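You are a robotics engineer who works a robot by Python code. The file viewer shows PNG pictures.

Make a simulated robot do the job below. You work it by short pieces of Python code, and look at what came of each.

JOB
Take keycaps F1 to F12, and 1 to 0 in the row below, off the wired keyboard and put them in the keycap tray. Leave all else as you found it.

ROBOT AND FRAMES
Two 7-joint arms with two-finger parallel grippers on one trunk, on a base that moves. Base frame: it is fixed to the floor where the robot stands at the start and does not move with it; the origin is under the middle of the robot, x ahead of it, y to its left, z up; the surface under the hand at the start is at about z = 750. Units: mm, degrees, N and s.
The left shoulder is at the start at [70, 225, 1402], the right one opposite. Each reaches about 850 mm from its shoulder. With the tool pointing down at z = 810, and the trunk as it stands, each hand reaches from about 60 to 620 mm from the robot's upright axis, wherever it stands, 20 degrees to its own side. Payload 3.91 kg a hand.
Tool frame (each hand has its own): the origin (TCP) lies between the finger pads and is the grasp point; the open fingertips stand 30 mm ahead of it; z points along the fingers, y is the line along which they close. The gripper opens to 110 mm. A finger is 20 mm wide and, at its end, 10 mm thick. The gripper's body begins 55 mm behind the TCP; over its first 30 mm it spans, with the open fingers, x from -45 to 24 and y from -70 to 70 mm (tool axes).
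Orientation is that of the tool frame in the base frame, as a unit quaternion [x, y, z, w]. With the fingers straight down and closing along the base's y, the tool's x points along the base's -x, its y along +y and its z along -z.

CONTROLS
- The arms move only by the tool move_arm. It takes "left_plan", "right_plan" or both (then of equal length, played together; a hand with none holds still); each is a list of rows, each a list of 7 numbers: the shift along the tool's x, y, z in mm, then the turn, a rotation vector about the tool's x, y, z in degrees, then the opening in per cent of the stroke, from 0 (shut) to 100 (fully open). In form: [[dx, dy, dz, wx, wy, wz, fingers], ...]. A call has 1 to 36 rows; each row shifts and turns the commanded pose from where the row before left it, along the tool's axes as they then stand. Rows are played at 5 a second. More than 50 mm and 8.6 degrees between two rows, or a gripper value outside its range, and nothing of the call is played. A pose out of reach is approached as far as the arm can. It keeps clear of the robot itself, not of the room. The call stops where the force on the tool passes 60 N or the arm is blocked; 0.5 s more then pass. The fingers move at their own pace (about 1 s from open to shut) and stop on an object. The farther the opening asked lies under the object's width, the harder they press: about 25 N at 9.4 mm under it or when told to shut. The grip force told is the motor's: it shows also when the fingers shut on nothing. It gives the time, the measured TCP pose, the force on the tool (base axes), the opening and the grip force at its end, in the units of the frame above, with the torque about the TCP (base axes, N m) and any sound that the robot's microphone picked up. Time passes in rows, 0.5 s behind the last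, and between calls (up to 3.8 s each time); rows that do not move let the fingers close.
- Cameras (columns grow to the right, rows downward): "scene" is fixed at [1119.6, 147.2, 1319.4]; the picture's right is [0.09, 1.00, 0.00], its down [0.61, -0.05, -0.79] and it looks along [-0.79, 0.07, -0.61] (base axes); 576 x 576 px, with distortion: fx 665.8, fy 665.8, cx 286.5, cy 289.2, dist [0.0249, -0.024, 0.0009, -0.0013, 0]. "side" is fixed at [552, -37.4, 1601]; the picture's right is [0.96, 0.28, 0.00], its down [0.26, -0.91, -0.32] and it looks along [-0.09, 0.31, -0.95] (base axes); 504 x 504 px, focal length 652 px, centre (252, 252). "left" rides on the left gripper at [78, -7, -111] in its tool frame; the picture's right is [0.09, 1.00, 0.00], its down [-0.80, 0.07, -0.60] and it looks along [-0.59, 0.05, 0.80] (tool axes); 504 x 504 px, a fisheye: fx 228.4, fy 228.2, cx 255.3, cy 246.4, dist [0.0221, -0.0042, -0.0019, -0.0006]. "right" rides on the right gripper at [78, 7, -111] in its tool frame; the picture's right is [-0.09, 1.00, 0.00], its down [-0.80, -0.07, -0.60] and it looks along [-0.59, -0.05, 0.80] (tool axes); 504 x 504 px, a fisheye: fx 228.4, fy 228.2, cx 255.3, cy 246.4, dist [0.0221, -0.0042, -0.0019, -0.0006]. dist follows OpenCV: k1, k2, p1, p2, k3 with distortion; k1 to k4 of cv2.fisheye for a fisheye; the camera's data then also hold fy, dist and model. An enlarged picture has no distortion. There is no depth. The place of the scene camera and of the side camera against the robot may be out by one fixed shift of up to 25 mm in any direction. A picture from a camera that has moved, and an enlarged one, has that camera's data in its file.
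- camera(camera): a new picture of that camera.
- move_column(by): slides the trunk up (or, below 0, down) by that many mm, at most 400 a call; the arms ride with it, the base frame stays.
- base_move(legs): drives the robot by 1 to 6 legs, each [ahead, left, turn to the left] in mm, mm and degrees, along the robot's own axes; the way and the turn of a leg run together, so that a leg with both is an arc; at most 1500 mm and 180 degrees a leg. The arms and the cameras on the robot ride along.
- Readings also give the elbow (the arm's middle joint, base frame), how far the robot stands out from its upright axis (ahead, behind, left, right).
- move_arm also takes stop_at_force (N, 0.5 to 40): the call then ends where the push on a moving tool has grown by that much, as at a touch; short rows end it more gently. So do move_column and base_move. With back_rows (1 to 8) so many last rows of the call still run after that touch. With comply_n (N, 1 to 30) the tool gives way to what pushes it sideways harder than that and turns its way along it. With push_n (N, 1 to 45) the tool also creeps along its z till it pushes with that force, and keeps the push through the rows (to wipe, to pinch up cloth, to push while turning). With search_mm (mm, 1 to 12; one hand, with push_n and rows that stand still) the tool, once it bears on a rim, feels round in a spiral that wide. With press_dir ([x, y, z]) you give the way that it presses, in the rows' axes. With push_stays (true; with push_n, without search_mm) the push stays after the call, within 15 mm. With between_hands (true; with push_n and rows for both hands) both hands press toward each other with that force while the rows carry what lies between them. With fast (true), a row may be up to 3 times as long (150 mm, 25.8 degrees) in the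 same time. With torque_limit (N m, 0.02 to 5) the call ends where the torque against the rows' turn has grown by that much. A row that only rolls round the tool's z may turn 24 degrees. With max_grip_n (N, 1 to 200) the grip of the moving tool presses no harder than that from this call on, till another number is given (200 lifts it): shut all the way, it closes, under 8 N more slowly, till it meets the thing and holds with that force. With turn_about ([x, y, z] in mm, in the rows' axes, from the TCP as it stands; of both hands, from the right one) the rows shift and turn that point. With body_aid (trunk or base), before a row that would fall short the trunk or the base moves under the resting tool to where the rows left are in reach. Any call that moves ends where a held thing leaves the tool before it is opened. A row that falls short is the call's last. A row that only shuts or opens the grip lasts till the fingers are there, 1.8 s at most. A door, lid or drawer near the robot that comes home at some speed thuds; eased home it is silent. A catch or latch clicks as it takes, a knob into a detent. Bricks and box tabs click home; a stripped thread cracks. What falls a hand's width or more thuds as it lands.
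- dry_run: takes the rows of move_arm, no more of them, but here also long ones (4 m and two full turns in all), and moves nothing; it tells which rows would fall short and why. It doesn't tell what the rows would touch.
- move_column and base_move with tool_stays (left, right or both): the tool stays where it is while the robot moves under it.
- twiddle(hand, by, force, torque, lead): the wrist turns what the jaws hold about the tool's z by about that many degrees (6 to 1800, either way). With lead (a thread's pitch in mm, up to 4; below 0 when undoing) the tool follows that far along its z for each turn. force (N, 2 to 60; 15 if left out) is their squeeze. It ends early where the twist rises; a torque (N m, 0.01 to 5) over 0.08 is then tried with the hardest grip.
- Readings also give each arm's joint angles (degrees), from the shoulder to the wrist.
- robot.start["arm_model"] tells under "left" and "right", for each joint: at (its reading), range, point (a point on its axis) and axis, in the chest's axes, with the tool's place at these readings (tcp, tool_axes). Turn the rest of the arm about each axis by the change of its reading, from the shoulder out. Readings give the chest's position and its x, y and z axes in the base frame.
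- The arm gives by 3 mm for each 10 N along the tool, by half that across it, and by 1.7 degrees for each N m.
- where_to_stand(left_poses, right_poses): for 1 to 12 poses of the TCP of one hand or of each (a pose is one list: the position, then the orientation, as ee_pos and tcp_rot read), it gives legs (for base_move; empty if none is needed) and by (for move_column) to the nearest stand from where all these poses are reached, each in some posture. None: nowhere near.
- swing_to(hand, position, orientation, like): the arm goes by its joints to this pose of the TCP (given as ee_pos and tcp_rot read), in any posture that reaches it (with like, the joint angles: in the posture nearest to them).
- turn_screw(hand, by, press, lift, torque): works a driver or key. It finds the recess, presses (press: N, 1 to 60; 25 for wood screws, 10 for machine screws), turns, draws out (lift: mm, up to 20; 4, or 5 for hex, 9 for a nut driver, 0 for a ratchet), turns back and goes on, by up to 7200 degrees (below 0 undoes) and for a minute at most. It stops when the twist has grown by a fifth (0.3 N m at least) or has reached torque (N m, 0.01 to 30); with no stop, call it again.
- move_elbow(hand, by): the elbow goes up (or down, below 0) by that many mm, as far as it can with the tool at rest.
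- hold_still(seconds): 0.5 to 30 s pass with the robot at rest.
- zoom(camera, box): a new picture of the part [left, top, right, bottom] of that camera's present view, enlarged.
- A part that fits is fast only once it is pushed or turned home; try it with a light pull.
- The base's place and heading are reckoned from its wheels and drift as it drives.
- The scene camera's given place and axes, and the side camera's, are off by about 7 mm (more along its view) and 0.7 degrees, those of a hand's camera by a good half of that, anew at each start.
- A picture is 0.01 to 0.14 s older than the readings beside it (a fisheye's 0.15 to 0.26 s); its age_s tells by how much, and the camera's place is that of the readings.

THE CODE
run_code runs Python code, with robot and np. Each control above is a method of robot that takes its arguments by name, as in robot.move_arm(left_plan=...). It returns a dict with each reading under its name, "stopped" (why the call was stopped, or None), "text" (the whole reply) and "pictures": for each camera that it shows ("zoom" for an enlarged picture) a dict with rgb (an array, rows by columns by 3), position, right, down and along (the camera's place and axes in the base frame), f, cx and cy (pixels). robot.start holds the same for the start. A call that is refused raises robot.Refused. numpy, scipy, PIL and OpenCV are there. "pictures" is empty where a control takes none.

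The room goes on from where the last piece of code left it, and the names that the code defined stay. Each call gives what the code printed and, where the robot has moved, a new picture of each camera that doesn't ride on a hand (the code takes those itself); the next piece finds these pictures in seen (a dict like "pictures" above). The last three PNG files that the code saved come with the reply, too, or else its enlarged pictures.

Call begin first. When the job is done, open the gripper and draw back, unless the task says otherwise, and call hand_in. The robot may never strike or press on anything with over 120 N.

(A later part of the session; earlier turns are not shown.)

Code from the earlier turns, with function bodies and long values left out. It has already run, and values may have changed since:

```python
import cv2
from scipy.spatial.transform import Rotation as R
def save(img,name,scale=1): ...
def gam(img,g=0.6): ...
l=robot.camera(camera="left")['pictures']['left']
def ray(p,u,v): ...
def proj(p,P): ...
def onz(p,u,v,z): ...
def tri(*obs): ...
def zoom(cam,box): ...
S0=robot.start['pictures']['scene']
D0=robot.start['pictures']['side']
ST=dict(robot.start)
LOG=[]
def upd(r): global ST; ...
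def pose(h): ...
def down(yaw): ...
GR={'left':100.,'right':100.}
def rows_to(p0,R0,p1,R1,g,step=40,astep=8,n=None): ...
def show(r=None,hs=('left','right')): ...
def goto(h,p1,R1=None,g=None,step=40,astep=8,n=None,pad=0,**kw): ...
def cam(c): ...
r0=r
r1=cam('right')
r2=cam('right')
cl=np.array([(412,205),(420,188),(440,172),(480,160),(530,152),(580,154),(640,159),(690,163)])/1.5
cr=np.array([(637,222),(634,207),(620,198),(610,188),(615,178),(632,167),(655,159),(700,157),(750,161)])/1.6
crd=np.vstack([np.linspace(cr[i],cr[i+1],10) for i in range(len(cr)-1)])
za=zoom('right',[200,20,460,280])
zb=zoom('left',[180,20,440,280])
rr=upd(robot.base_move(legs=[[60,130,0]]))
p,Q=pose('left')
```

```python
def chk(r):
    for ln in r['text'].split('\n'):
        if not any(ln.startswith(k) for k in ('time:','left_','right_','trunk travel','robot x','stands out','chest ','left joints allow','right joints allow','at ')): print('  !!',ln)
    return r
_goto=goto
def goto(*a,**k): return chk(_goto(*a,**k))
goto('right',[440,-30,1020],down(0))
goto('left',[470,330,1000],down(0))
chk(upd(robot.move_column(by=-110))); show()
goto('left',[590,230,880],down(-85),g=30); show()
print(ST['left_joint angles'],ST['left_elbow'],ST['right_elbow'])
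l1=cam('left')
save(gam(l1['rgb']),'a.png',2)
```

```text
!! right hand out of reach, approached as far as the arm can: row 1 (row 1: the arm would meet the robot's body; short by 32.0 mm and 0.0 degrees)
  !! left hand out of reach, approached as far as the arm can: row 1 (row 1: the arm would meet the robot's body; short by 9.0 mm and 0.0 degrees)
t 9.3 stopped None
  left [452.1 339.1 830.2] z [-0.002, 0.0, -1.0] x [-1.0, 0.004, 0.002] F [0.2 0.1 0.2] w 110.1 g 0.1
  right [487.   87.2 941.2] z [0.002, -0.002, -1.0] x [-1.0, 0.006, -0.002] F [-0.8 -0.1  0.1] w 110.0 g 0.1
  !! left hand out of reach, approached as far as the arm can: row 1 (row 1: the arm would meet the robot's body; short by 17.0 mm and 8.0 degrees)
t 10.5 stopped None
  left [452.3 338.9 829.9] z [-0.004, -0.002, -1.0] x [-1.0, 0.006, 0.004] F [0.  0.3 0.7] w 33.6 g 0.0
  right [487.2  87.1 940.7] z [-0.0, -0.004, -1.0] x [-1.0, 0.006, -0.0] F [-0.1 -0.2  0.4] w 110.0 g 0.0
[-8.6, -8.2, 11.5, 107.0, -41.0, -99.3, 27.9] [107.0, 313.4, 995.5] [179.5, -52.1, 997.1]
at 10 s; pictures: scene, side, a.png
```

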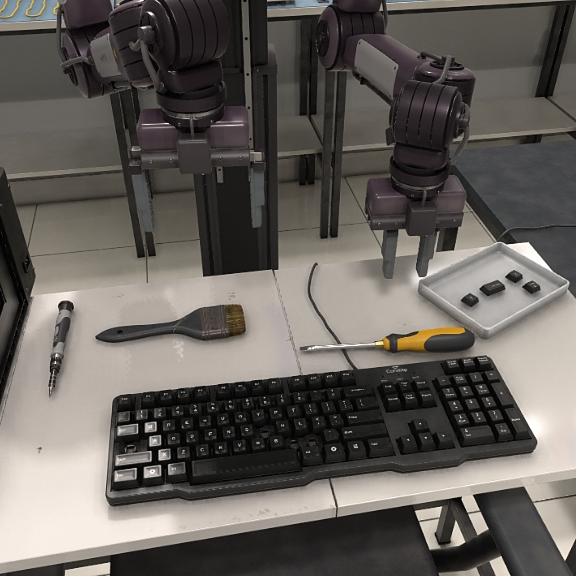

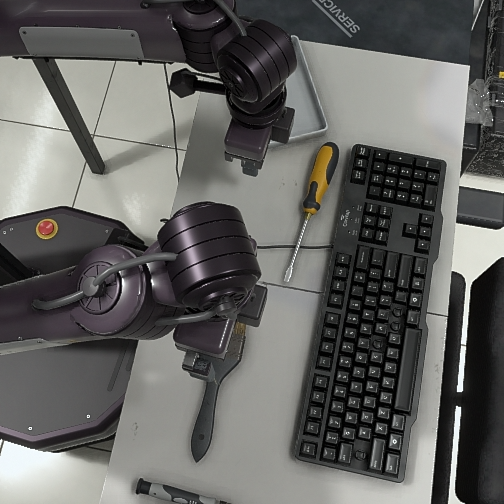

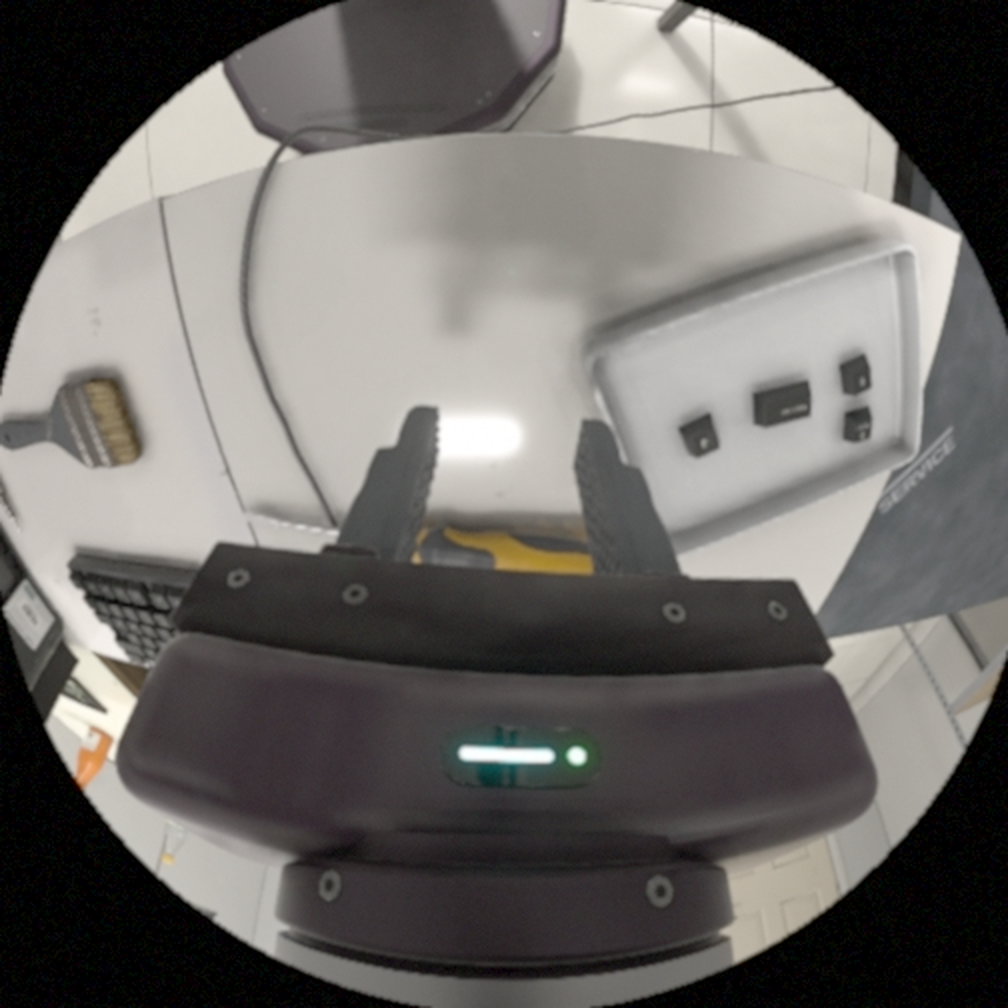

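```python
class Short(Exception): pass
def goto(*a,ok=False,**k):
    r=chk(_goto(*a,**k))
    if not ok and ('out of reach' in r['text'] or (r['stopped'] and 'stop_at_force' not in k)):
        show(); raise Short(str(r['stopped']))
    return r
def joints():
    for h in ('left','right'): print(' ',h,ST[h+'_joint angles'],'elbow',ST[h+'_elbow'])
rr=chk(upd(robot.move_elbow(hand='left',by=60))); show(); joints()
rr=chk(upd(robot.move_elbow(hand='right',by=50))); show(); joints()
p,Q=pose('left')
print(robot.dry_run(left_plan=rows_to(p,Q,[590,300,880],down(-85),30))['text'])
p,Q=pose('right')
print(robot.dry_run(right_plan=rows_to(p,Q,[450,-30,920],down(0),100))['text'])
```

```text
!! left hand out of reach, approached as far as the arm can: row 1
t 10.9 stopped None
  left [452.8 338.6 829.6] z [-0.004, -0.002, -1.0] x [-1.0, 0.006, 0.004] F [ 0.7 -0.1 -1.2] w 33.6 g 0.0
  right [487.2  87.2 940.7] z [-0.0, -0.004, -1.0] x [-1.0, 0.006, -0.0] F [-0.9  0.3 -0.9] w 110.0 g 0.1
  left [-8.6, -8.1, 11.5, 107.0, -40.9, -99.3, 27.9] elbow [107.0, 313.4, 995.5]
  right [6.0, -7.8, -23.2, 106.1, -11.5, -115.1, 34.5] elbow [179.5, -52.1, 997.1]
  !! right hand out of reach, approached as far as the arm can: row 1
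t 11.4 stopped None
  left [452.8 338.6 829.6] z [-0.004, -0.002, -1.0] x [-1.0, 0.006, 0.004] F [ 0.  -0.5  0.4] w 33.6 g 0.1
  right [487.2  87.2 940.7] z [-0.0, -0.002, -1.0] x [-1.0, 0.006, -0.0] F [-0.4 -0.1  0. ] w 110.0 g 0.1
  left [-8.6, -8.1, 11.5, 107.0, -40.9, -99.3, 27.9] elbow [107.0, 313.4, 995.5]
  right [6.0, -7.8, -23.2, 106.1, -11.5, -115.1, 34.5] elbow [179.5, -52.1, 997.1]
left hand would fall short: row 1, 2, 3, 4, 5, 6, 7, 8, 9, 10, 11 (row 1: the arm would meet the robot's body; short by 14.0 mm and 8.0 degrees; another posture of the arm reaches the last pose; with body_aid the robot looks for a place from which the rows are in reach)
right hand would fall short: row 1, 2, 3, 4 (row 1: the arm would meet the robot's body; short by 31.0 mm and 0.0 degrees; another posture of the arm reaches the last pose; with body_aid the robot looks for a place from which the rows are in reach)
at 11 s; pictures: scene, side
```

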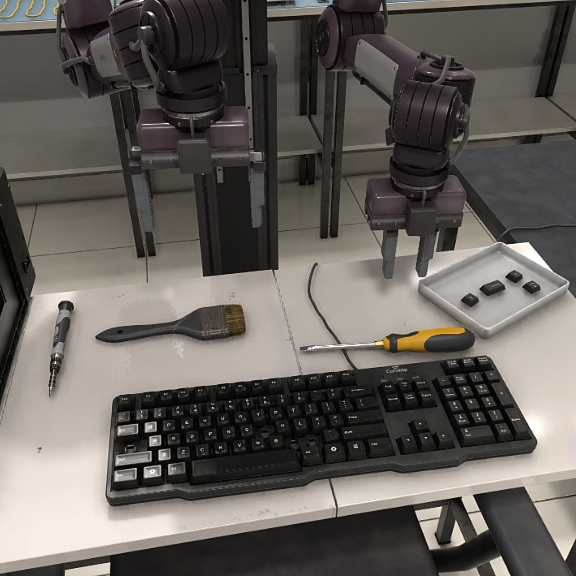

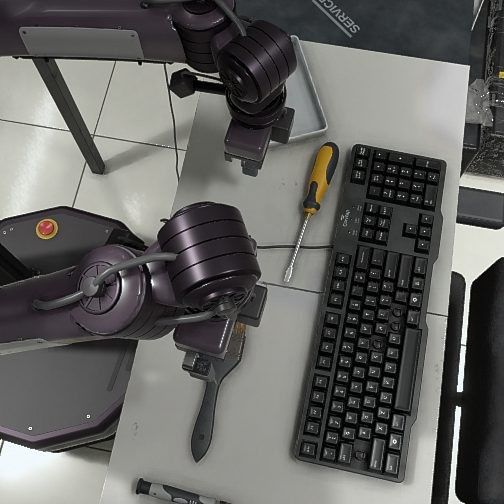

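```python
from scipy.optimize import least_squares
AM=robot.start['arm_model']
def fk(h,q,st=None):
    st=st or ST; m=AM[h]
    Rr=np.eye(3);t=np.zeros(3);pts=[]
    for i in range(7):
        a=np.array(m['axis'][i]);p=np.array(m['point'][i])
        pts.append(Rr@p+t)
        Ri=R.from_rotvec(a/np.linalg.norm(a)*np.radians(q[i]-m['at'][i])).as_matrix()
        t=Rr@(p-Ri@p)+t;Rr=Rr@Ri
    C=np.array(st['chest axes']).T;c=np.array(st['chest position'])
    return C@(Rr@np.array(m['tcp'])+t)+c, R.from_matrix(C@Rr@np.array(m['tool_axes']).T), [C@p+c for p in pts]
for h in ('left','right'):
    p,Q,pts=fk(h,ST[h+'_joint angles']);print(p,ST[h+'_ee_pos'],np.degrees((Q.inv()*pose(h)[1]).as_rotvec()),pts[3])
def ik(h,P,Q,q2,q0=None):
    q0=np.array(q0 if q0 is not None else ST[h+'_joint angles'],float)
    def f(q):
        p,Qq,_=fk(h,q); return np.r_[p-P,300*(Q.inv()*Qq).as_rotvec(),q[1]-q2]
    s=least_squares(f,q0);return s.x,s.cost,fk(h,s.x)[2][3]
for h,P,Q in [('left',[590,300,880],down(-85)),('left',[600,40,810],down(-85)),('left',[450,460,800],down(-85)),('right',[450,-30,900],down(0)),('right',[590,10,810],down(90))]:
    for q2 in (0,10,20,30,40):
        print(h,P,*ik(h,np.array(P),Q,q2))
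```

```text
[449.65 338.27 830.64] [452.8, 338.6, 829.6] [0.01 0.08 0.07] [106.53 310.84 994.5 ]
[483.59  84.89 941.36] [487.2, 87.2, 940.7] [ 0.03  0.06 -0.04] [179.03 -52.69 999.08]
left [590, 300, 880] [  17.08    0.     -9.65   85.79   12.62 -102.93  -87.8 ] 2.7304063134057798e-21 [ 238.73  345.15 1010.61]
left [590, 300, 880] [  32.93   10.    -39.64   69.26   88.54 -117.31 -141.67] 1.2288644600176317e-26 [ 306.72  387.71 1050.07]
left [590, 300, 880] [  56.74   19.5   -89.97   54.85  118.14 -161.46 -144.05] 0.13670407985206115 [ 374.26  429.19 1132.7 ]
left [590, 300, 880] [  56.73   20.29  -90.02   56.31  118.15 -161.17 -143.47] 51.14534322474259 [ 373.29  433.18 1133.29]
left [590, 300, 880] [  56.73   21.03  -90.06   57.66  118.16 -160.9  -142.94] 194.50813170528238 [ 372.34  436.9  1133.87]
left [600, 40, 810] [ 45.38 -16.31 -32.78  31.06 -44.66 -71.83  -7.21] 141.1744773853033 [ 345.94  253.39 1103.45]
left [600, 40, 810] [ 45.49 -15.73 -33.7   31.56 -46.85 -71.03  -4.81] 351.358181971213 [ 346.8   256.   1103.11]
left [600, 40, 810] [ 45.69 -15.14 -34.77  31.99 -49.06 -70.06  -2.29] 655.7247400123134 [ 347.91  258.64 1103.1 ]
left [600, 40, 810] [ 45.99 -14.52 -36.06  32.37 -51.35 -68.84   0.41] 1054.082758171048 [ 349.33  261.36 1103.45]
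left [600, 40, 810] [ 46.42 -13.86 -37.68  32.71 -53.78 -67.29   3.42] 1546.0456244004188 [ 351.17  264.27 1104.25]
left [450, 460, 800] [  -7.31    0.     12.18  100.03   28.18  -93.25 -124.95] 1.2183545097263815e-23 [113.05 353.35 991.58]
left [450, 460, 800] [   1.74   10.     -3.4    88.84   90.07 -100.07 -171.64] 2.0766660079537886e-23 [161.   399.81 996.69]
left [450, 460, 800] [   5.16   20.    -15.73   84.01  106.42 -111.53 -177.41] 3.487436427328683e-26 [ 176.98  446.31 1010.68]
left [450, 460, 800] [   9.4    30.    -30.54   81.14  115.37 -124.17 -174.5 ] 1.3825727955385167e-25 [ 192.74  489.93 1033.01]
left [450, 460, 800] [  18.8    40.    -52.42   78.17  124.39 -139.35 -167.95] 4.7946127502267917e-26 [ 221.57  529.3  1068.23]
right [450, -30, 900] [  -7.51    0.    -10.99  116.4    -4.34 -109.04   14.72] 2.54924111197038e-25 [109.81 -97.07 991.75]
right [450, -30, 900] [  -3.92   10.    -22.02  115.82   23.42 -109.87    0.42] 4.241387082256402e-27 [ 127.54 -145.68  994.44]
right [450, -30, 900] [   4.39   20.    -35.76  113.41   52.6  -113.86  -14.02] 6.960601344228974e-26 [ 167.16 -192.78 1007.93]
right [450, -30, 900] [  19.83   30.    -55.97  109.15   81.87 -123.34  -25.86] 1.0285883491246788e-26 [ 230.35 -237.1  1043.34]
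right [450, -30, 900] [  46.91   36.2   -89.86  103.92  109.47 -140.81  -29.62] 7.522413632113522 [ 314.25 -262.86 1118.27]
right [590, 10, 810] [ 27.87  -0.    -9.21  60.54 -65.93 -85.29 -16.27] 6.69611732729329e-26 [ 287.27  -98.54 1035.67]
right [590, 10, 810] [ 40.52  10.   -34.88  53.49 -80.76 -60.91  12.13] 9.887379010083015e-26 [ 335.11 -142.79 1076.23]
right [590, 10, 810] [ 63.42  18.15 -86.62  58.31 -71.67 -18.44  36.09] 1.8691800162423968 [ 390.29 -176.68 1162.36]
right [590, 10, 810] [ 63.38  18.98 -86.71  59.59 -71.38 -18.5   36.46] 66.18462066110729 [ 389.17 -180.88 1162.65]
right [590, 10, 810] [ 63.34  19.78 -86.79  60.81 -71.09 -18.55  36.78] 222.3690049843428 [ 388.04 -184.91 1162.93]
at 11 s; pictures: none, as the robot has not moved
```

```python
def stand(x,y,hd,z):
    C=R.from_euler('z',hd,degrees=True).as_matrix()
    return {'chest axes':C.T.tolist(),'chest position':(np.array([x,y,z])+C@[5,0,0]).tolist()}
def ik5(h,P,Q,q5,st=None,q0=None):
    q0=np.array(q0 if q0 is not None else [15,0,-10,85,q5,-95,0],float); P=np.array(P,float)
    def f(q):
        p,Qq,_=fk(h,q,st); return np.r_[p-P,300*(Q.inv()*Qq).as_rotvec(),3*(q[4]-q5)]
    s=least_squares(f,q0,method='lm',max_nfev=300);q=s.x.copy();q[6]=(q[6]+180)%360-180
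    return q,s.cost,fk(h,q,st)[2][3]
for sx,sy,hd,sz in [(59,122,0,1291),(59,122,0,1400),(59,122,0,1200),(80,30,0,1291),(80,30,0,1400),(100,120,-15,1291),(100,120,-15,1400)]:
    st=stand(sx,sy,hd,sz);print('stand',sx,sy,hd,sz)
    for h,P,Q in [('left',[625,40,810],down(-95)),('left',[595,260,810],down(-95)),('left',[450,460,800],down(-95)),('right',[600,-10,810],down(90))]:
        out=[]
        for q5 in (-60,-30,0,30,60):
            q,c,e=ik5(h,P,Q,q5,st)
            out.append('   --   ' if c>1 else '%4.0f %4.0f %4.0f %4.0f'%(q[1],q[3],q[5],q[6]))
        print('  ',h,P,' | '.join(out))
```

```text
stand 59 122 0 1291
   left [625, 40, 810]    --    |  -21   16  -68  -33 |  -23   28  -76  -63 |  -30   16  -68  -93 |    --   
   left [595, 260, 810]    0   63  -88  -31 |   -2   71  -91  -59 |   -3   73  -91  -84 |   -5   71  -91 -110 |   -9   63  -88 -138
   left [450, 460, 800]   -5   95  -95  -70 |   -5  100  -93  -92 |   -3  101  -93 -115 |    0  100  -93 -137 |    4   95  -95 -160
   right [600, -10, 810]    0   61  -86  -25 |   -3   69  -90  -53 |   -4   72  -91  -79 |   -6   69  -90 -104 |  -10   61  -86 -133
stand 59 122 0 1400
   left [625, 40, 810]    --    |    --    |    --    |    --    |    --   
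   left [595, 260, 810]    --    |    3   44  -67  -51 |   -4   48  -72  -84 |  -13   44  -67 -117 |    --   
   left [450, 460, 800]    --    |    7   78  -73  -82 |   -2   80  -75 -115 |   -9   78  -73 -147 |    --   
   right [600, -10, 810]    --    |    2   41  -66  -46 |   -5   46  -71  -79 |  -13   41  -66 -112 |    --   
stand 59 122 0 1200
   left [625, 40, 810]  -19   30  -82   -7 |  -20   46  -92  -37 |  -21   50  -94  -63 |  -24   46  -92  -89 |  -33   30  -82 -119
   left [595, 260, 810]  -14   78 -110  -42 |   -8   84 -106  -64 |   -4   86 -105  -84 |    1   84 -106 -105 |    4   78 -110 -127
   left [450, 460, 800]  -19  109 -114  -83 |  -11  112 -109  -98 |   -2  113 -108 -115 |    9  112 -109 -131 |   21  109 -114 -146
   right [600, -10, 810]  -14   76 -110  -36 |   -9   82 -106  -58 |   -4   84 -105  -79 |   -0   82 -106 -100 |    3   76 -110 -122
stand 80 30 0 1291
   left [625, 40, 810]   -6   44  -75  -12 |   -9   55  -86  -44 |  -11   59  -87  -71 |  -15   55  -86  -98 |  -24   44  -75 -130
   left [595, 260, 810]    2   72  -92  -45 |    0   79  -93  -72 |    0   81  -93  -96 |    0   79  -93 -120 |   -1   72  -92 -146
   left [450, 460, 800]   -1   91  -95  -83 |   -3   95  -93 -107 |   -2   97  -93 -130 |    0   95  -93 -152 |    4   91  -95 -176
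   right [600, -10, 810]   -5   59  -85  -13 |   -7   67  -90  -42 |   -8   70  -90  -68 |  -10   67  -90  -93 |  -16   59  -85 -122
stand 80 30 0 1400
   left [625, 40, 810]    --    |    --    |  -16   22  -62  -71 |    --    |    --   
   left [595, 260, 810]    --    |    8   55  -71  -63 |    0   58  -74  -96 |   -8   55  -71 -128 |    --   
   left [450, 460, 800]    --    |    8   73  -73  -97 |   -0   76  -75 -130 |   -6   73  -73 -162 |    --   
   right [600, -10, 810]    --    |   -4   38  -65  -34 |  -10   43  -70  -68 |  -19   38  -65 -101 |    --   
stand 100 120 -15 1291
   left [625, 40, 810]   -3   59  -85   -5 |   -6   67  -90  -34 |   -7   70  -90  -60 |   -9   67  -90  -86 |  -15   59  -85 -115
   left [595, 260, 810]   -4   90  -97  -41 |   -3   95  -95  -64 |   -0   96  -95  -86 |    3   95  -95 -108 |    5   90  -97 -131
   left [450, 460, 800]  -17  109  -93  -85 |  -18  112  -91 -106 |  -16  113  -91 -128 |  -13  112  -91 -149 |   -7  109  -93 -170
   right [600, -10, 810]   -7   53  -81  -21 |   -9   62  -88  -51 |  -11   65  -89  -78 |  -14   62  -88 -104 |  -22   53  -81 -134
stand 100 120 -15 1400
   left [625, 40, 810]    --    |   -3   38  -65  -27 |   -9   43  -70  -60 |  -18   38  -65  -93 |    --   
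   left [595, 260, 810]   27   66  -54   -6 |    8   74  -75  -54 |    0   76  -77  -86 |   -7   74  -75 -118 |  -23   66  -54 -166
   left [450, 460, 800]    --    |   -5   91  -71  -93 |  -14   92  -74 -128 |  -19   91  -71 -162 |    --   
   right [600, -10, 810]    --    |   -9   29  -61  -44 |  -14   36  -68  -78 |  -23   29  -61 -112 |    --
at 11 s; pictures: none, as the robot has not moved
```

```python
def swing(h,P,Q,q5=0,q=None):
    if q is None:
        q,c,e=ik5(h,P,Q,q5); print('like',q,c,e)
    r=chk(upd(robot.swing_to(hand=h,position=[float(x) for x in P],orientation=Q.as_quat().tolist(),like=[float(x) for x in q])))
    return r
swing('right',[440,-20,900],down(0),10); show(); joints()
swing('left',[560,300,880],down(-90),0); show(); joints()
l1=cam('left')
save(gam(l1['rgb']),'a.png',2)
```

```text
like [  -7.3     5.94  -18.64  117.66   10.   -109.07    9.53] 1.1399800575055159e-26 [ 110.22 -125.55  992.72]
Traceback (most recent call last):
  File "code14", line 7, in <module>
    swing('right',[440,-20,900],down(0),10); show(); joints()
    ~~~~~^^^^^^^^^^^^^^^^^^^^^^^^^^^^^^^^^^
  File "code14", line 5, in swing
    r=chk(upd(robot.swing_to(hand=h,position=[float(x) for x in P],orientation=Q.as_quat().tolist(),like=[float(x) for x in q])))
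              ~~~~~~~~~~~~~~^^^^^^^^^^^^^^^^^^^^^^^^^^^^^^^^^^^^^^^^^^^^^^^^^^^^^^^^^^^^^^^^^^^^^^^^^^^^^^^^^^^^^^^^^^^^^^^^^^^
Refused: it found no way there; nothing moved
at 11 s; pictures: scene, side
```

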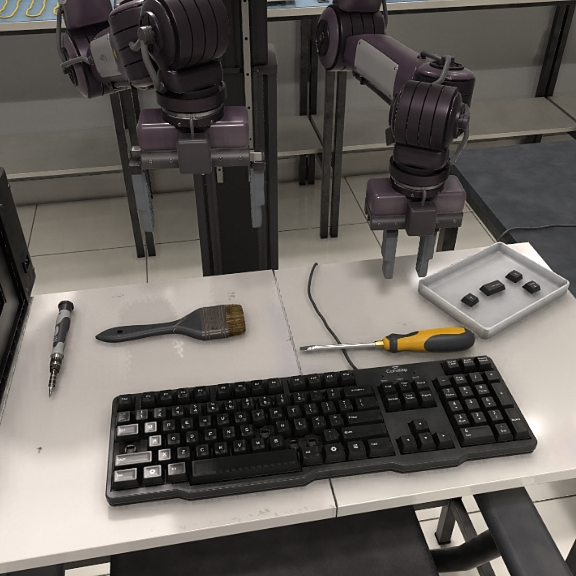

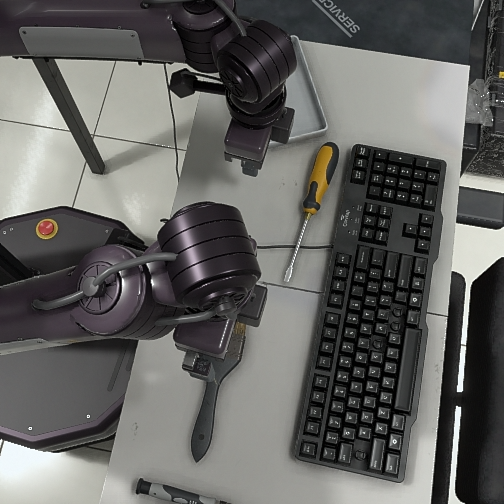

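```python
def dry(h,P,Q=None,**k):
    p,Q0=pose(h)
    return robot.dry_run(**{h+'_plan':rows_to(p,Q0,P,Q0 if Q is None else Q,GR[h],**k)})['text']
for h in ('left','right'):
    p,Q=pose(h)
    for d in [(30,0,0),(-30,0,0),(0,30,0),(0,-30,0),(0,0,30),(0,0,-30)]:
        print(h,d,dry(h,p+d)[:130])
    for ax in 'xyz':
        for a in (-8,8):
            print(h,ax,a,dry(h,p,R.from_euler(ax,a,degrees=True)*Q)[:130])
```

```text
left (30, 0, 0) every row is in reach
left (-30, 0, 0) every row is in reach
left (0, 30, 0) left hand would fall short: row 1 (row 1: the arm would meet the robot's body; short by 29.0 mm and 0.0 degrees; another posture o
left (0, -30, 0) every row is in reach
left (0, 0, 30) left hand would fall short: row 1 (row 1: the arm would meet the robot's body; short by 30.0 mm and 0.0 degrees; another posture o
left (0, 0, -30) every row is in reach
left x -8 left hand would fall short: row 1 (row 1: the arm would meet the robot's body; short by 0.0 mm and 8.0 degrees; another posture of
left x 8 every row is in reach
left y -8 every row is in reach
left y 8 left hand would fall short: row 1, 2 (row 1: the arm would meet the robot's body; short by 0.0 mm and 4.0 degrees; another posture
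left z -8 left hand would fall short: row 1 (row 1: the arm would meet the robot's body; short by 0.0 mm and 8.0 degrees; another posture of
left z 8 every row is in reach
right (30, 0, 0) right hand would fall short: row 1 (row 1: the arm would meet the robot's body; short by 29.0 mm and 0.0 degrees; another posture 
right (-30, 0, 0) right hand would fall short: row 1 (row 1: the arm would meet the robot's body; short by 27.0 mm and 0.0 degrees; another posture 
right (0, 30, 0) every row is in reach
right (0, -30, 0) right hand would fall short: row 1 (row 1: the arm would meet the robot's body; short by 30.0 mm and 0.0 degrees; another posture 
right (0, 0, 30) right hand would fall short: row 1 (row 1: joint 6 at its end (1 is at the shoulder); short by 30.0 mm and 0.0 degrees; another po
right (0, 0, -30) every row is in reach
right x -8 right hand would fall short: row 1 (row 1: joint 6 at its end (1 is at the shoulder); short by 0.0 mm and 8.0 degrees; another pos
right x 8 right hand would fall short: row 1 (row 1: the arm would meet the robot's body; short by 0.0 mm and 8.0 degrees; another posture o
right y -8 every row is in reach
right y 8 right hand would fall short: row 1 (row 1: joint 6 at its end (1 is at the shoulder); short by 0.0 mm and 8.0 degrees; another pos
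right z -8 every row is in reach
right z 8 right hand would fall short: row 1, 2 (row 1: the arm would meet the robot's body; short by 0.0 mm and 4.0 degrees; another postur
at 11 s; pictures: scene, side
```

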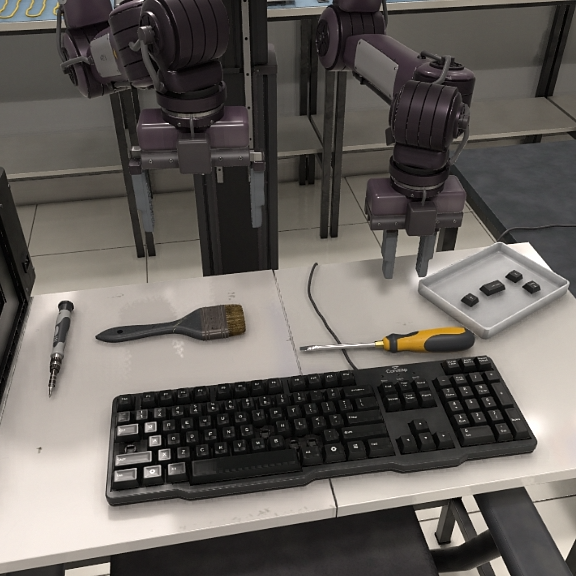

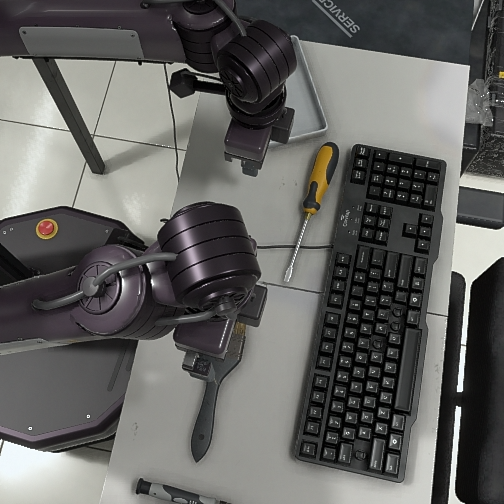

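```python
chk(upd(robot.move_column(by=50)))
p,Q=pose('left'); goto('left',p+[10,-10,-30]); 
p,Q=pose('right'); goto('right',p+[0,0,-50]); show(); joints()
for h,P,Q,q5 in [('right',[450,-20,920],down(0),10),('left',[560,300,880],down(-90),0)]:
    try: swing(h,P,Q,q5)
    except robot.Refused as e: print(h,e)
show(); joints()
l1=cam('left')
save(gam(l1['rgb']),'a.png',2)
```

```text
t 14.3 stopped None
  left [461.9 329.6 848.3] z [0.002, -0.002, -1.0] x [-1.0, 0.004, -0.002] F [-0.8  0.6 -0.4] w 33.6 g 0.0
  right [486.   85.  941.6] z [-0.0, -0.004, -1.0] x [-1.0, 0.006, -0.0] F [0.1 0.3 0.2] w 110.0 g 0.0
  left [-7.5, -3.0, 6.4, 100.5, -38.3, -93.3, 31.5] elbow [112.7, 335.2, 1041.0]
  right [3.7, -5.3, -23.8, 101.6, -11.5, -107.3, 35.1] elbow [169.4, -62.9, 1047.1]
like [  -7.41    4.99  -17.96  112.57   10.   -104.16    8.48] 9.42537256651775e-27 [ 111.35 -120.53 1042.4 ]
right it found no way there; nothing moved
like [  9.49  -1.03  -6.24  86.98  -0.   -96.52 -83.39] 5.431651473879775e-27 [ 202.46  341.43 1049.09]
t 17.2 stopped None
  left [560.  300.1 879.8] z [0.003, 0.0, -1.0] x [-0.003, 1.0, -0.0] F [0.2 0.6 0.3] w 33.6 g 0.1
  right [485.9  84.8 941.9] z [-0.0, -0.002, -1.0] x [-1.0, 0.006, -0.0] F [ 0.4  0.1 -0.3] w 110.0 g 0.1
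  left [9.2, -1.9, -3.2, 87.4, -12.1, -96.6, -74.2] elbow [199.5, 338.1, 1050.1]
  right [3.7, -5.2, -23.8, 101.8, -11.5, -107.4, 35.2] elbow [167.7, -65.1, 1047.1]
at 17 s; pictures: scene, side, a.png
```

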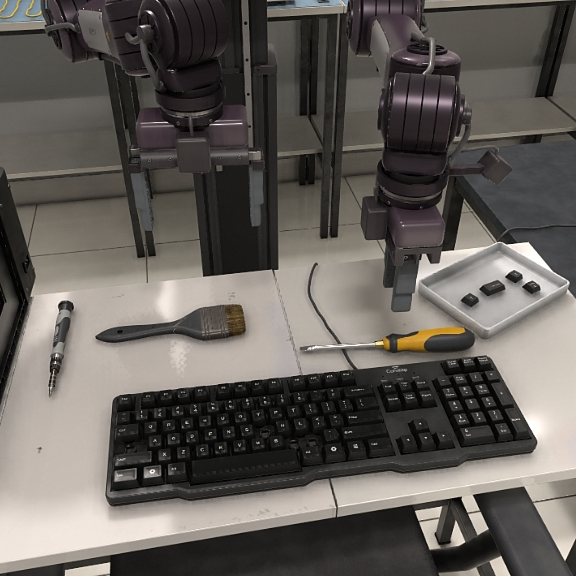

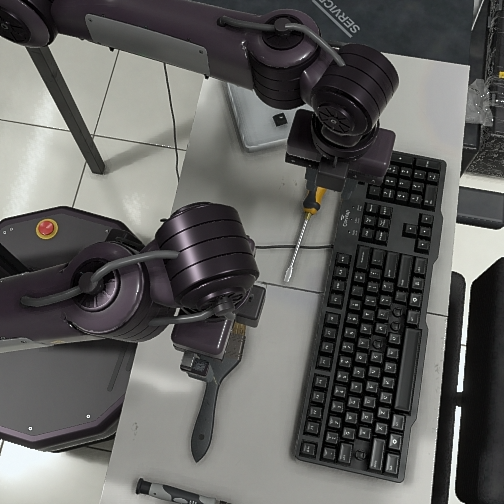

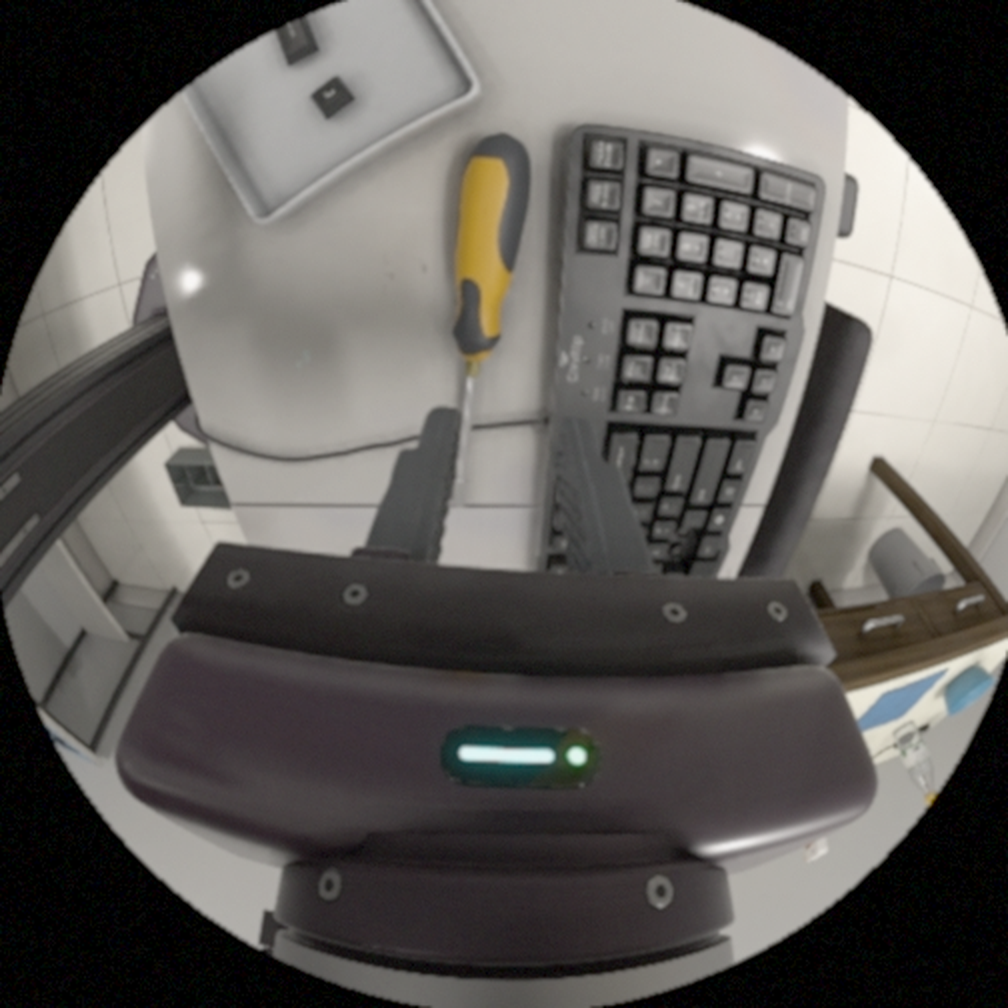

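```python
h='right';p,Q=pose(h)
for P,QQ in [(p+[0,-30,0],Q),(p+[0,-100,0],Q),(p+[0,-100,-50],Q),(p+[0,0,-50],Q),(p+[30,-60,-50],down(30)),(p+[30,-100,-50],down(90)),(p+[0,-100,-50],down(-30))]:
    print(P,dry(h,P,QQ)[:200])
```

```text
[485.9  54.8 941.9] every row is in reach
[485.9 -15.2 941.9] right hand would fall short: row 2, 3 (row 2: the arm would meet the robot's body; short by 8.0 mm and 0.0 degrees; another posture of the arm reaches the last pose; with body_aid the robot looks for 
[485.9 -15.2 891.9] every row is in reach
[485.9  84.8 891.9] every row is in reach
[515.9  24.8 891.9] right hand would fall short: row 1, 2, 3, 4 (row 1: the arm would meet the robot's body; short by 6.0 mm and 2.0 degrees; another posture of the arm reaches the last pose; with body_aid the robot look
[515.9 -15.2 891.9] right hand would fall short: row 2, 3, 4, 5, 6, 7, 8, 9, 10, 11, 12 (row 2: the arm would meet the robot's body; short by 9.0 mm and 8.0 degrees; another posture of the arm reaches the last pose; with
[485.9 -15.2 891.9] every row is in reach
at 17 s; pictures: scene, side
```

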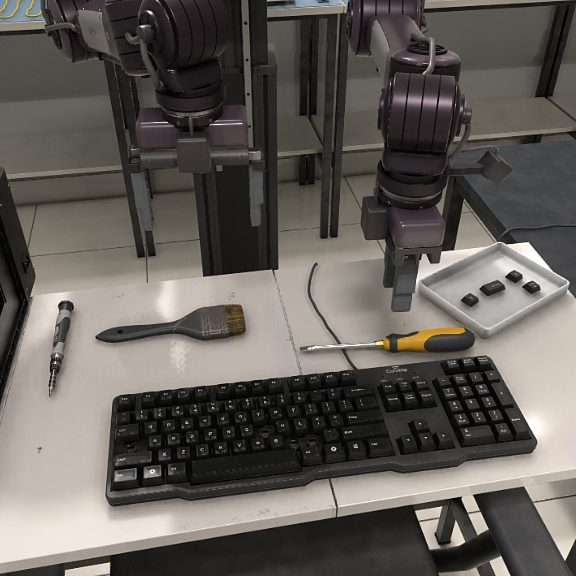

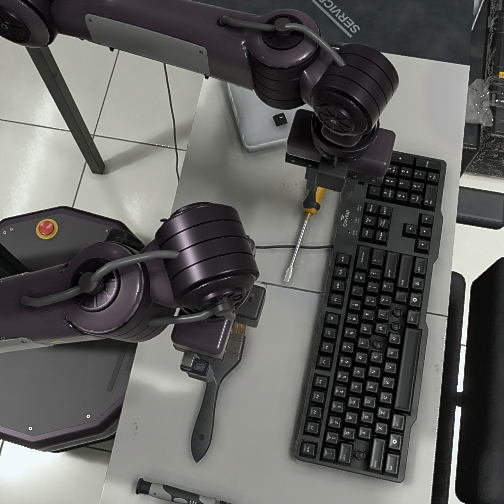

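```python
goto('right',[486,-10,880],down(0),g=0); show(); joints()
views=[]
for P in ([598,215,850],[600,150,850]):
    print(dry('left',P,down(-90)))
    goto('left',P,down(-90),g=100,pad=2); show(hs=['left']); joints()
    c=cam('left'); z=zoom('left',[175,60,335,220]); views.append((c,z))
save(np.hstack([gam(v[1]['rgb'],.7) for v in views]),'a.png',1.6)
```

```text
t 18.5 stopped None
  left [560.  300.4 879.6] z [0.003, 0.0, -1.0] x [-0.001, 1.0, -0.0] F [ 0.2 -0.5 -0.8] w 33.6 g 0.1
  right [485.9  -8.1 878.1] z [-0.002, 0.004, -1.0] x [-1.0, -0.002, 0.002] F [-0.1  0.2  0.4] w 0.0 g 17.4
  left [9.3, -2.0, -3.1, 87.4, -12.1, -96.6, -74.2] elbow [199.5, 338.1, 1050.1]
  right [-2.8, -1.6, -10.4, 100.0, -14.1, -97.7, 23.9] elbow [136.2, -86.0, 1042.4]
every row is in reach
t 19.7 stopped None
  left [597.  215.9 853.9] z [0.0, 0.0, -1.0] x [-0.003, 1.0, 0.0] F [0.1 0.5 0.3] w 109.5 g 0.2
  left [19.7, -4.9, -14.0, 69.5, -8.3, -89.5, -66.5] elbow [251.2, 318.6, 1065.9]
  right [-2.9, -1.5, -10.5, 100.1, -14.1, -97.7, 24.0] elbow [135.4, -88.6, 1041.0]
every row is in reach
t 21.2 stopped None
  left [601.5 147.6 846.7] z [-0.001, -0.001, -1.0] x [0.006, 1.0, -0.001] F [ 0.  -0.5 -0.2] w 109.5 g 0.1
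  left [24.2, -9.3, -20.6, 60.8, -5.7, -86.5, -61.8] elbow [268.8, 293.3, 1079.5]
  right [-2.9, -1.5, -10.5, 100.1, -14.0, -97.7, 24.0] elbow [136.2, -89.0, 1040.8]
at 21 s; pictures: scene, side, a.png
```

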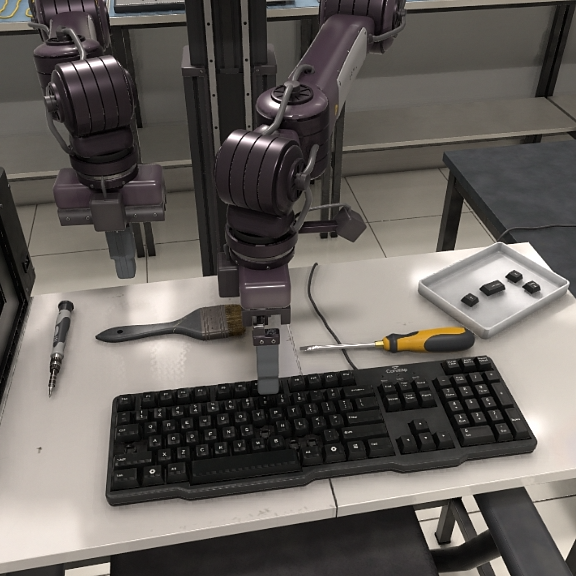

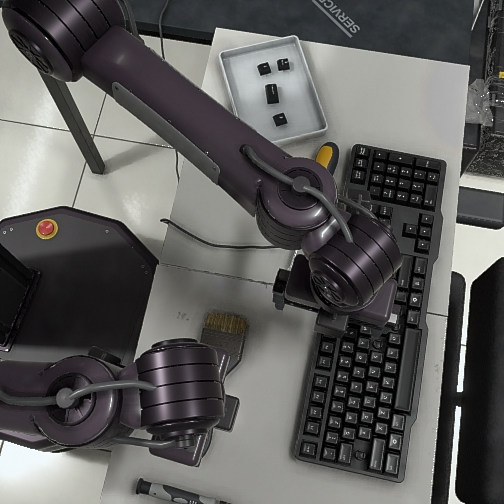

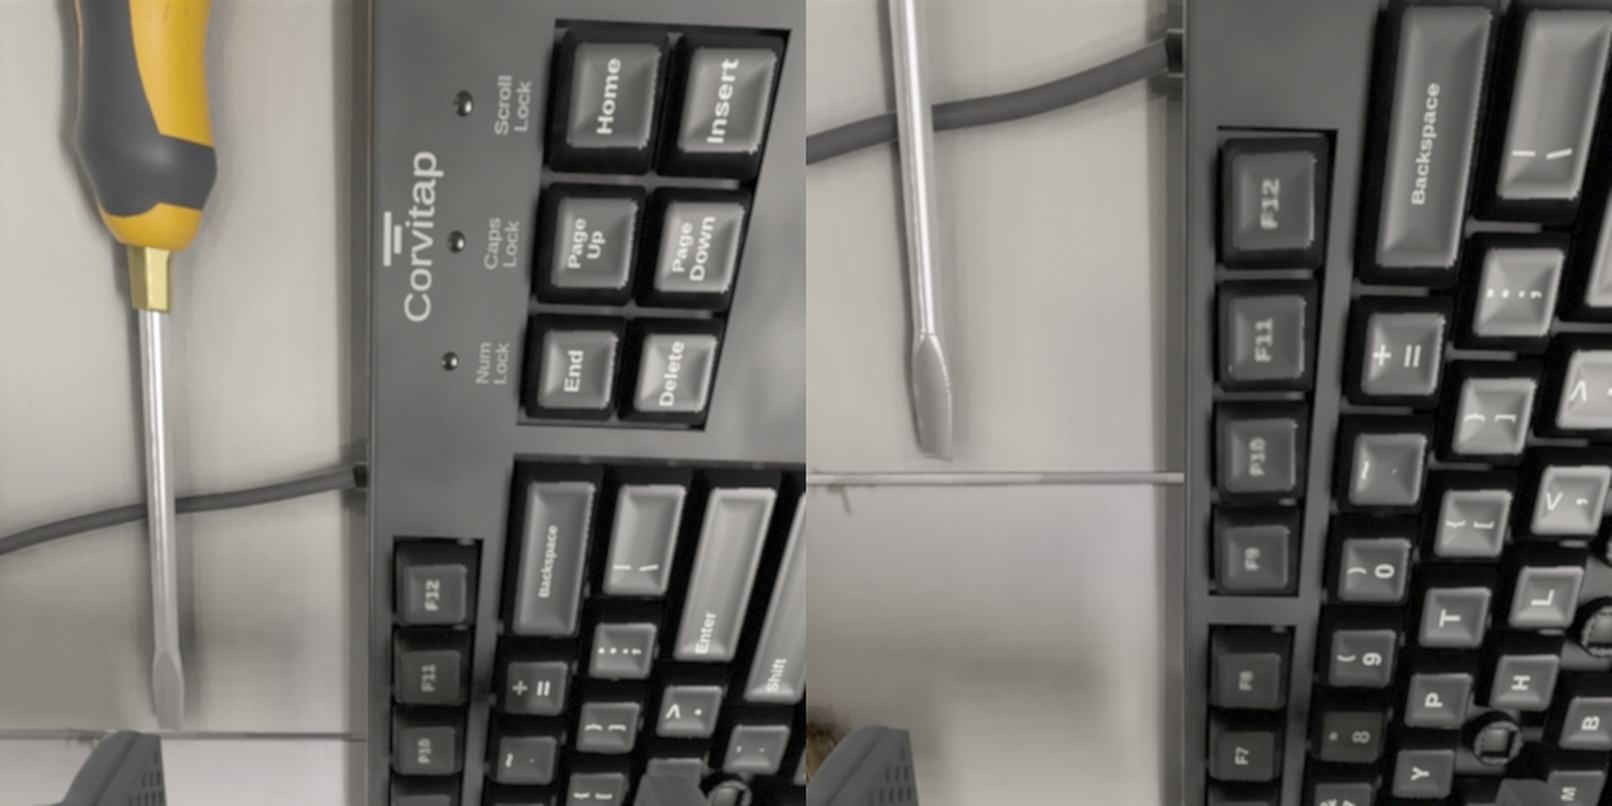

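```python
for r_ in LOG[-5:]: print(r_['time'],r_['left_ee_pos'],r_['chest position'],r_['chest axes'][2],r_['trunk travel left (down, up)'])
def rel(h,d,g=None,pad=0,n=1,**k):
    p,Q=pose(h); g=GR[h] if g is None else g; GR[h]=g
    dd=Q.inv().apply(np.array(d,float))/n
    return chk(upd(robot.move_arm(**{h+'_plan':[[*map(float,dd),0,0,0,float(g)]]*n+[[0,0,0,0,0,0,float(g)]]*pad},**k)))
def pr(h='left'): print(ST['time'],ST[h+'_ee_pos'],ST[h+'_tcp_rot'],'F',ST[h+'_ft_force'],'w',ST[h+'_gripper_width'],'g',ST[h+'_grasp_force'],'chest',ST['chest position'],ST['stopped'])
upd(robot.hold_still(seconds=1)); pr()
rel('left',[0,0,0]); pr()
for d in ([0,0,2],[0,0,2],[0,0,-2],[0,0,-2],[1,0,0],[1,0,0],[-1,0,0],[-1,0,0],[0,1,0],[0,1,0],[0,-1,0],[0,-1,0],[0,0,20],[0,0,-20]):
    rel('left',d,pad=1); print(d,end=' '); pr()
```

```text
14.3 [461.9, 329.6, 848.3] [65.5, 125.3, 1341.5] [0.0026, 0.0006, 1.0] [-837.0, 103.0]
17.2 [560.0, 300.1, 879.8] [64.8, 125.3, 1341.1] [0.0031, 0.0004, 1.0] [-837.0, 103.0]
18.5 [560.0, 300.4, 879.6] [64.8, 125.2, 1341.1] [0.0031, 0.0004, 1.0] [-837.0, 103.0]
19.7 [597.0, 215.9, 853.9] [64.7, 124.8, 1341.1] [0.0031, 0.0001, 1.0] [-837.0, 103.0]
21.2 [601.5, 147.6, 846.7] [64.5, 125.2, 1340.6] [0.0035, -0.0005, 1.0] [-837.0, 103.0]
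22.2 [601.6, 147.3, 846.8] [0.709, 0.705, -0.001, 0.0] F [0.5, -0.4, -0.3] w 109.5 g 0.0 chest [64.4, 125.3, 1340.6] None
23.0 [601.8, 148.0, 847.0] [0.709, 0.705, -0.001, 0.0] F [-0.1, 0.3, -0.5] w 109.5 g 0.0 chest [64.4, 125.3, 1340.6] None
[0, 0, 2] 23.5 [600.9, 148.6, 848.0] [0.709, 0.705, -0.001, 0.0] F [-0.7, -0.4, -0.3] w 109.5 g 0.1 chest [64.4, 125.3, 1340.6] None
[0, 0, 2] 24.0 [600.2, 149.6, 851.3] [0.709, 0.705, -0.001, 0.0] F [0.3, -0.5, 0.5] w 109.5 g 0.1 chest [64.4, 125.3, 1340.6] None
[0, 0, -2] 24.5 [599.9, 148.6, 848.7] [0.709, 0.705, -0.001, 0.0] F [-0.4, 0.2, 0.1] w 109.5 g 0.0 chest [64.4, 125.3, 1340.5] None
[0, 0, -2] 25.0 [599.8, 147.5, 846.8] [0.709, 0.705, -0.001, 0.0] F [0.1, 0.1, -0.4] w 109.5 g 0.1 chest [64.4, 125.3, 1340.5] None
[1, 0, 0] 25.5 [600.8, 147.9, 847.5] [0.709, 0.705, -0.001, 0.0] F [0.0, 0.0, -0.1] w 109.5 g 0.1 chest [64.4, 125.3, 1340.6] None
[1, 0, 0] 26.0 [601.8, 148.2, 846.8] [0.709, 0.705, -0.001, 0.0] F [-0.7, -0.6, 0.4] w 109.5 g 0.1 chest [64.4, 125.4, 1340.6] None
[-1, 0, 0] 26.5 [599.9, 147.2, 846.4] [0.709, 0.705, -0.001, 0.0] F [0.2, -0.1, 0.0] w 109.5 g 0.0 chest [64.4, 125.3, 1340.6] None
[-1, 0, 0] 27.1 [600.2, 148.3, 846.8] [0.709, 0.705, 0.0, 0.001] F [-0.3, -0.4, -0.4] w 109.5 g 0.1 chest [64.4, 125.3, 1340.5] None
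[0, 1, 0] 27.8 [600.7, 148.3, 846.2] [0.709, 0.705, -0.001, 0.0] F [0.4, 0.4, 0.2] w 109.5 g 0.1 chest [64.4, 125.3, 1340.6] None
[0, 1, 0] 28.3 [601.2, 151.2, 847.1] [0.709, 0.705, -0.001, 0.0] F [-0.9, -0.1, -0.9] w 109.5 g 0.2 chest [64.4, 125.3, 1340.6] None
[0, -1, 0] 28.8 [599.3, 149.2, 846.5] [0.709, 0.705, -0.001, 0.0] F [0.8, -0.6, 0.3] w 109.5 g 0.0 chest [64.4, 125.3, 1340.6] None
[0, -1, 0] 29.3 [599.4, 148.8, 846.6] [0.709, 0.705, -0.001, 0.0] F [-0.5, -0.7, -0.1] w 109.5 g 0.1 chest [64.4, 125.3, 1340.6] None
[0, 0, 20] 30.1 [601.5, 148.9, 866.7] [0.709, 0.705, -0.001, 0.0] F [-0.1, 0.7, -0.1] w 109.5 g 0.1 chest [64.5, 125.3, 1340.5] None
[0, 0, -20] 30.9 [601.1, 149.7, 846.4] [0.709, 0.705, -0.001, 0.0] F [-0.4, 1.3, 0.3] w 109.5 g 0.2 chest [64.4, 125.3, 1340.6] None
at 31 s; pictures: scene, side
```

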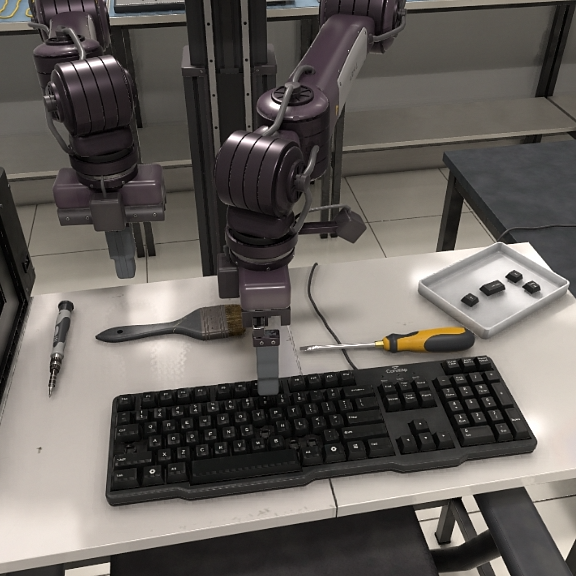

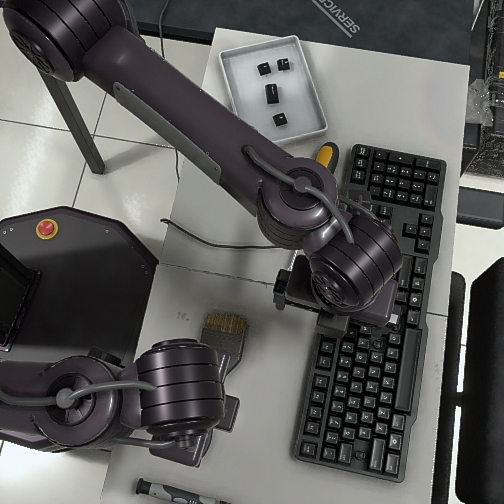

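```python
CMD={}
def camnow(c):
    if c=='scene': return S0
    if c=='side': return D0
    p,Q=pose(c); M=Q.as_matrix(); s=1 if c=='left' else -1
    d=dict(HC[c]); 
    for k in ('right','down','along'): d[k]=M@HC[c][k]
    d['position']=p+M@HC[c]['position']; return d
HC={}
for h in ('left','right'):
    c=cam(h);p,Q=pose(h);M=Q.as_matrix()
    HC[h]={k:v for k,v in c.items() if k!='rgb'}
    for k in ('right','down','along'): HC[h][k]=M.T@c[k]
    HC[h]['position']=M.T@(c['position']-p); print(HC[h])
def zat(c,P,hw=42):
    u,v=proj(camnow(c),P)[0]; W=576 if c=='scene' else 504
    u=np.clip(u,hw,W-hw);v=np.clip(v,hw,W-hw)
    z=zoom(c,[u-hw,v-hw,u+hw,v+hw])
    if c in('left','right'): z['tcp']=pose(c)
    return z
T=np.array([615,215,783.])
V=[zat('left',T)]
goto('left',[600,200,845],down(-90),pad=2); pr(); V.append(zat('left',T))
goto('left',[600,270,835],down(-90),pad=2); pr(); V.append(zat('left',T))
goto('left',[540,200,850],down(-90),pad=2); pr(); V.append(zat('left',T))
def grid(ims,nc,s=1.5,g=.6):
    ims=[cv2.resize(gam(i['rgb'] if isinstance(i,dict) else i,g),(int(504*s),int(504*s)),interpolation=cv2.INTER_CUBIC) for i in ims]
    while len(ims)%nc: ims.append(np.zeros_like(ims[0]))
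    return np.vstack([np.hstack(ims[i:i+nc]) for i in range(0,len(ims),nc)])
save(grid(V[:2],2,2,.5),'a.png');save(grid(V[2:],2,2,.5),'b.png')
```

```text
{'position': array([  76.21,   -5.89, -111.1 ]), 'right': array([ 0.09,  1.  , -0.  ]), 'down': array([-0.8 ,  0.07, -0.59]), 'along': array([-0.59,  0.05,  0.81]), 'f': 228.4, 'cx': 255.3, 'cy': 246.4, 'fy': 228.2, 'dist': array([ 0.02, -0.  , -0.  , -0.  ]), 'model': 'fisheye', 'age_s': 0.191}
{'position': array([  77.01,    6.  , -110.52]), 'right': array([-0.09,  1.  ,  0.  ]), 'down': array([-0.8 , -0.07, -0.6 ]), 'along': array([-0.59, -0.05,  0.8 ]), 'f': 228.4, 'cx': 255.3, 'cy': 246.4, 'fy': 228.2, 'dist': array([ 0.02, -0.  , -0.  , -0.  ]), 'model': 'fisheye', 'age_s': 0.209}
31.9 [599.6, 198.0, 844.4] [0.707, 0.708, 0.0, -0.001] F [-0.7, 0.0, -0.5] w 109.5 g 0.0 chest [64.5, 125.2, 1340.6] None
33.0 [600.5, 270.1, 833.6] [0.707, 0.708, 0.0, -0.001] F [-0.2, 0.2, 0.3] w 109.5 g 0.1 chest [64.3, 125.6, 1340.5] None
34.2 [540.8, 202.5, 852.9] [0.706, 0.708, 0.0, -0.002] F [-0.6, -0.6, 0.2] w 109.5 g 0.0 chest [64.1, 125.7, 1340.5] None
at 34 s; pictures: scene, side
```

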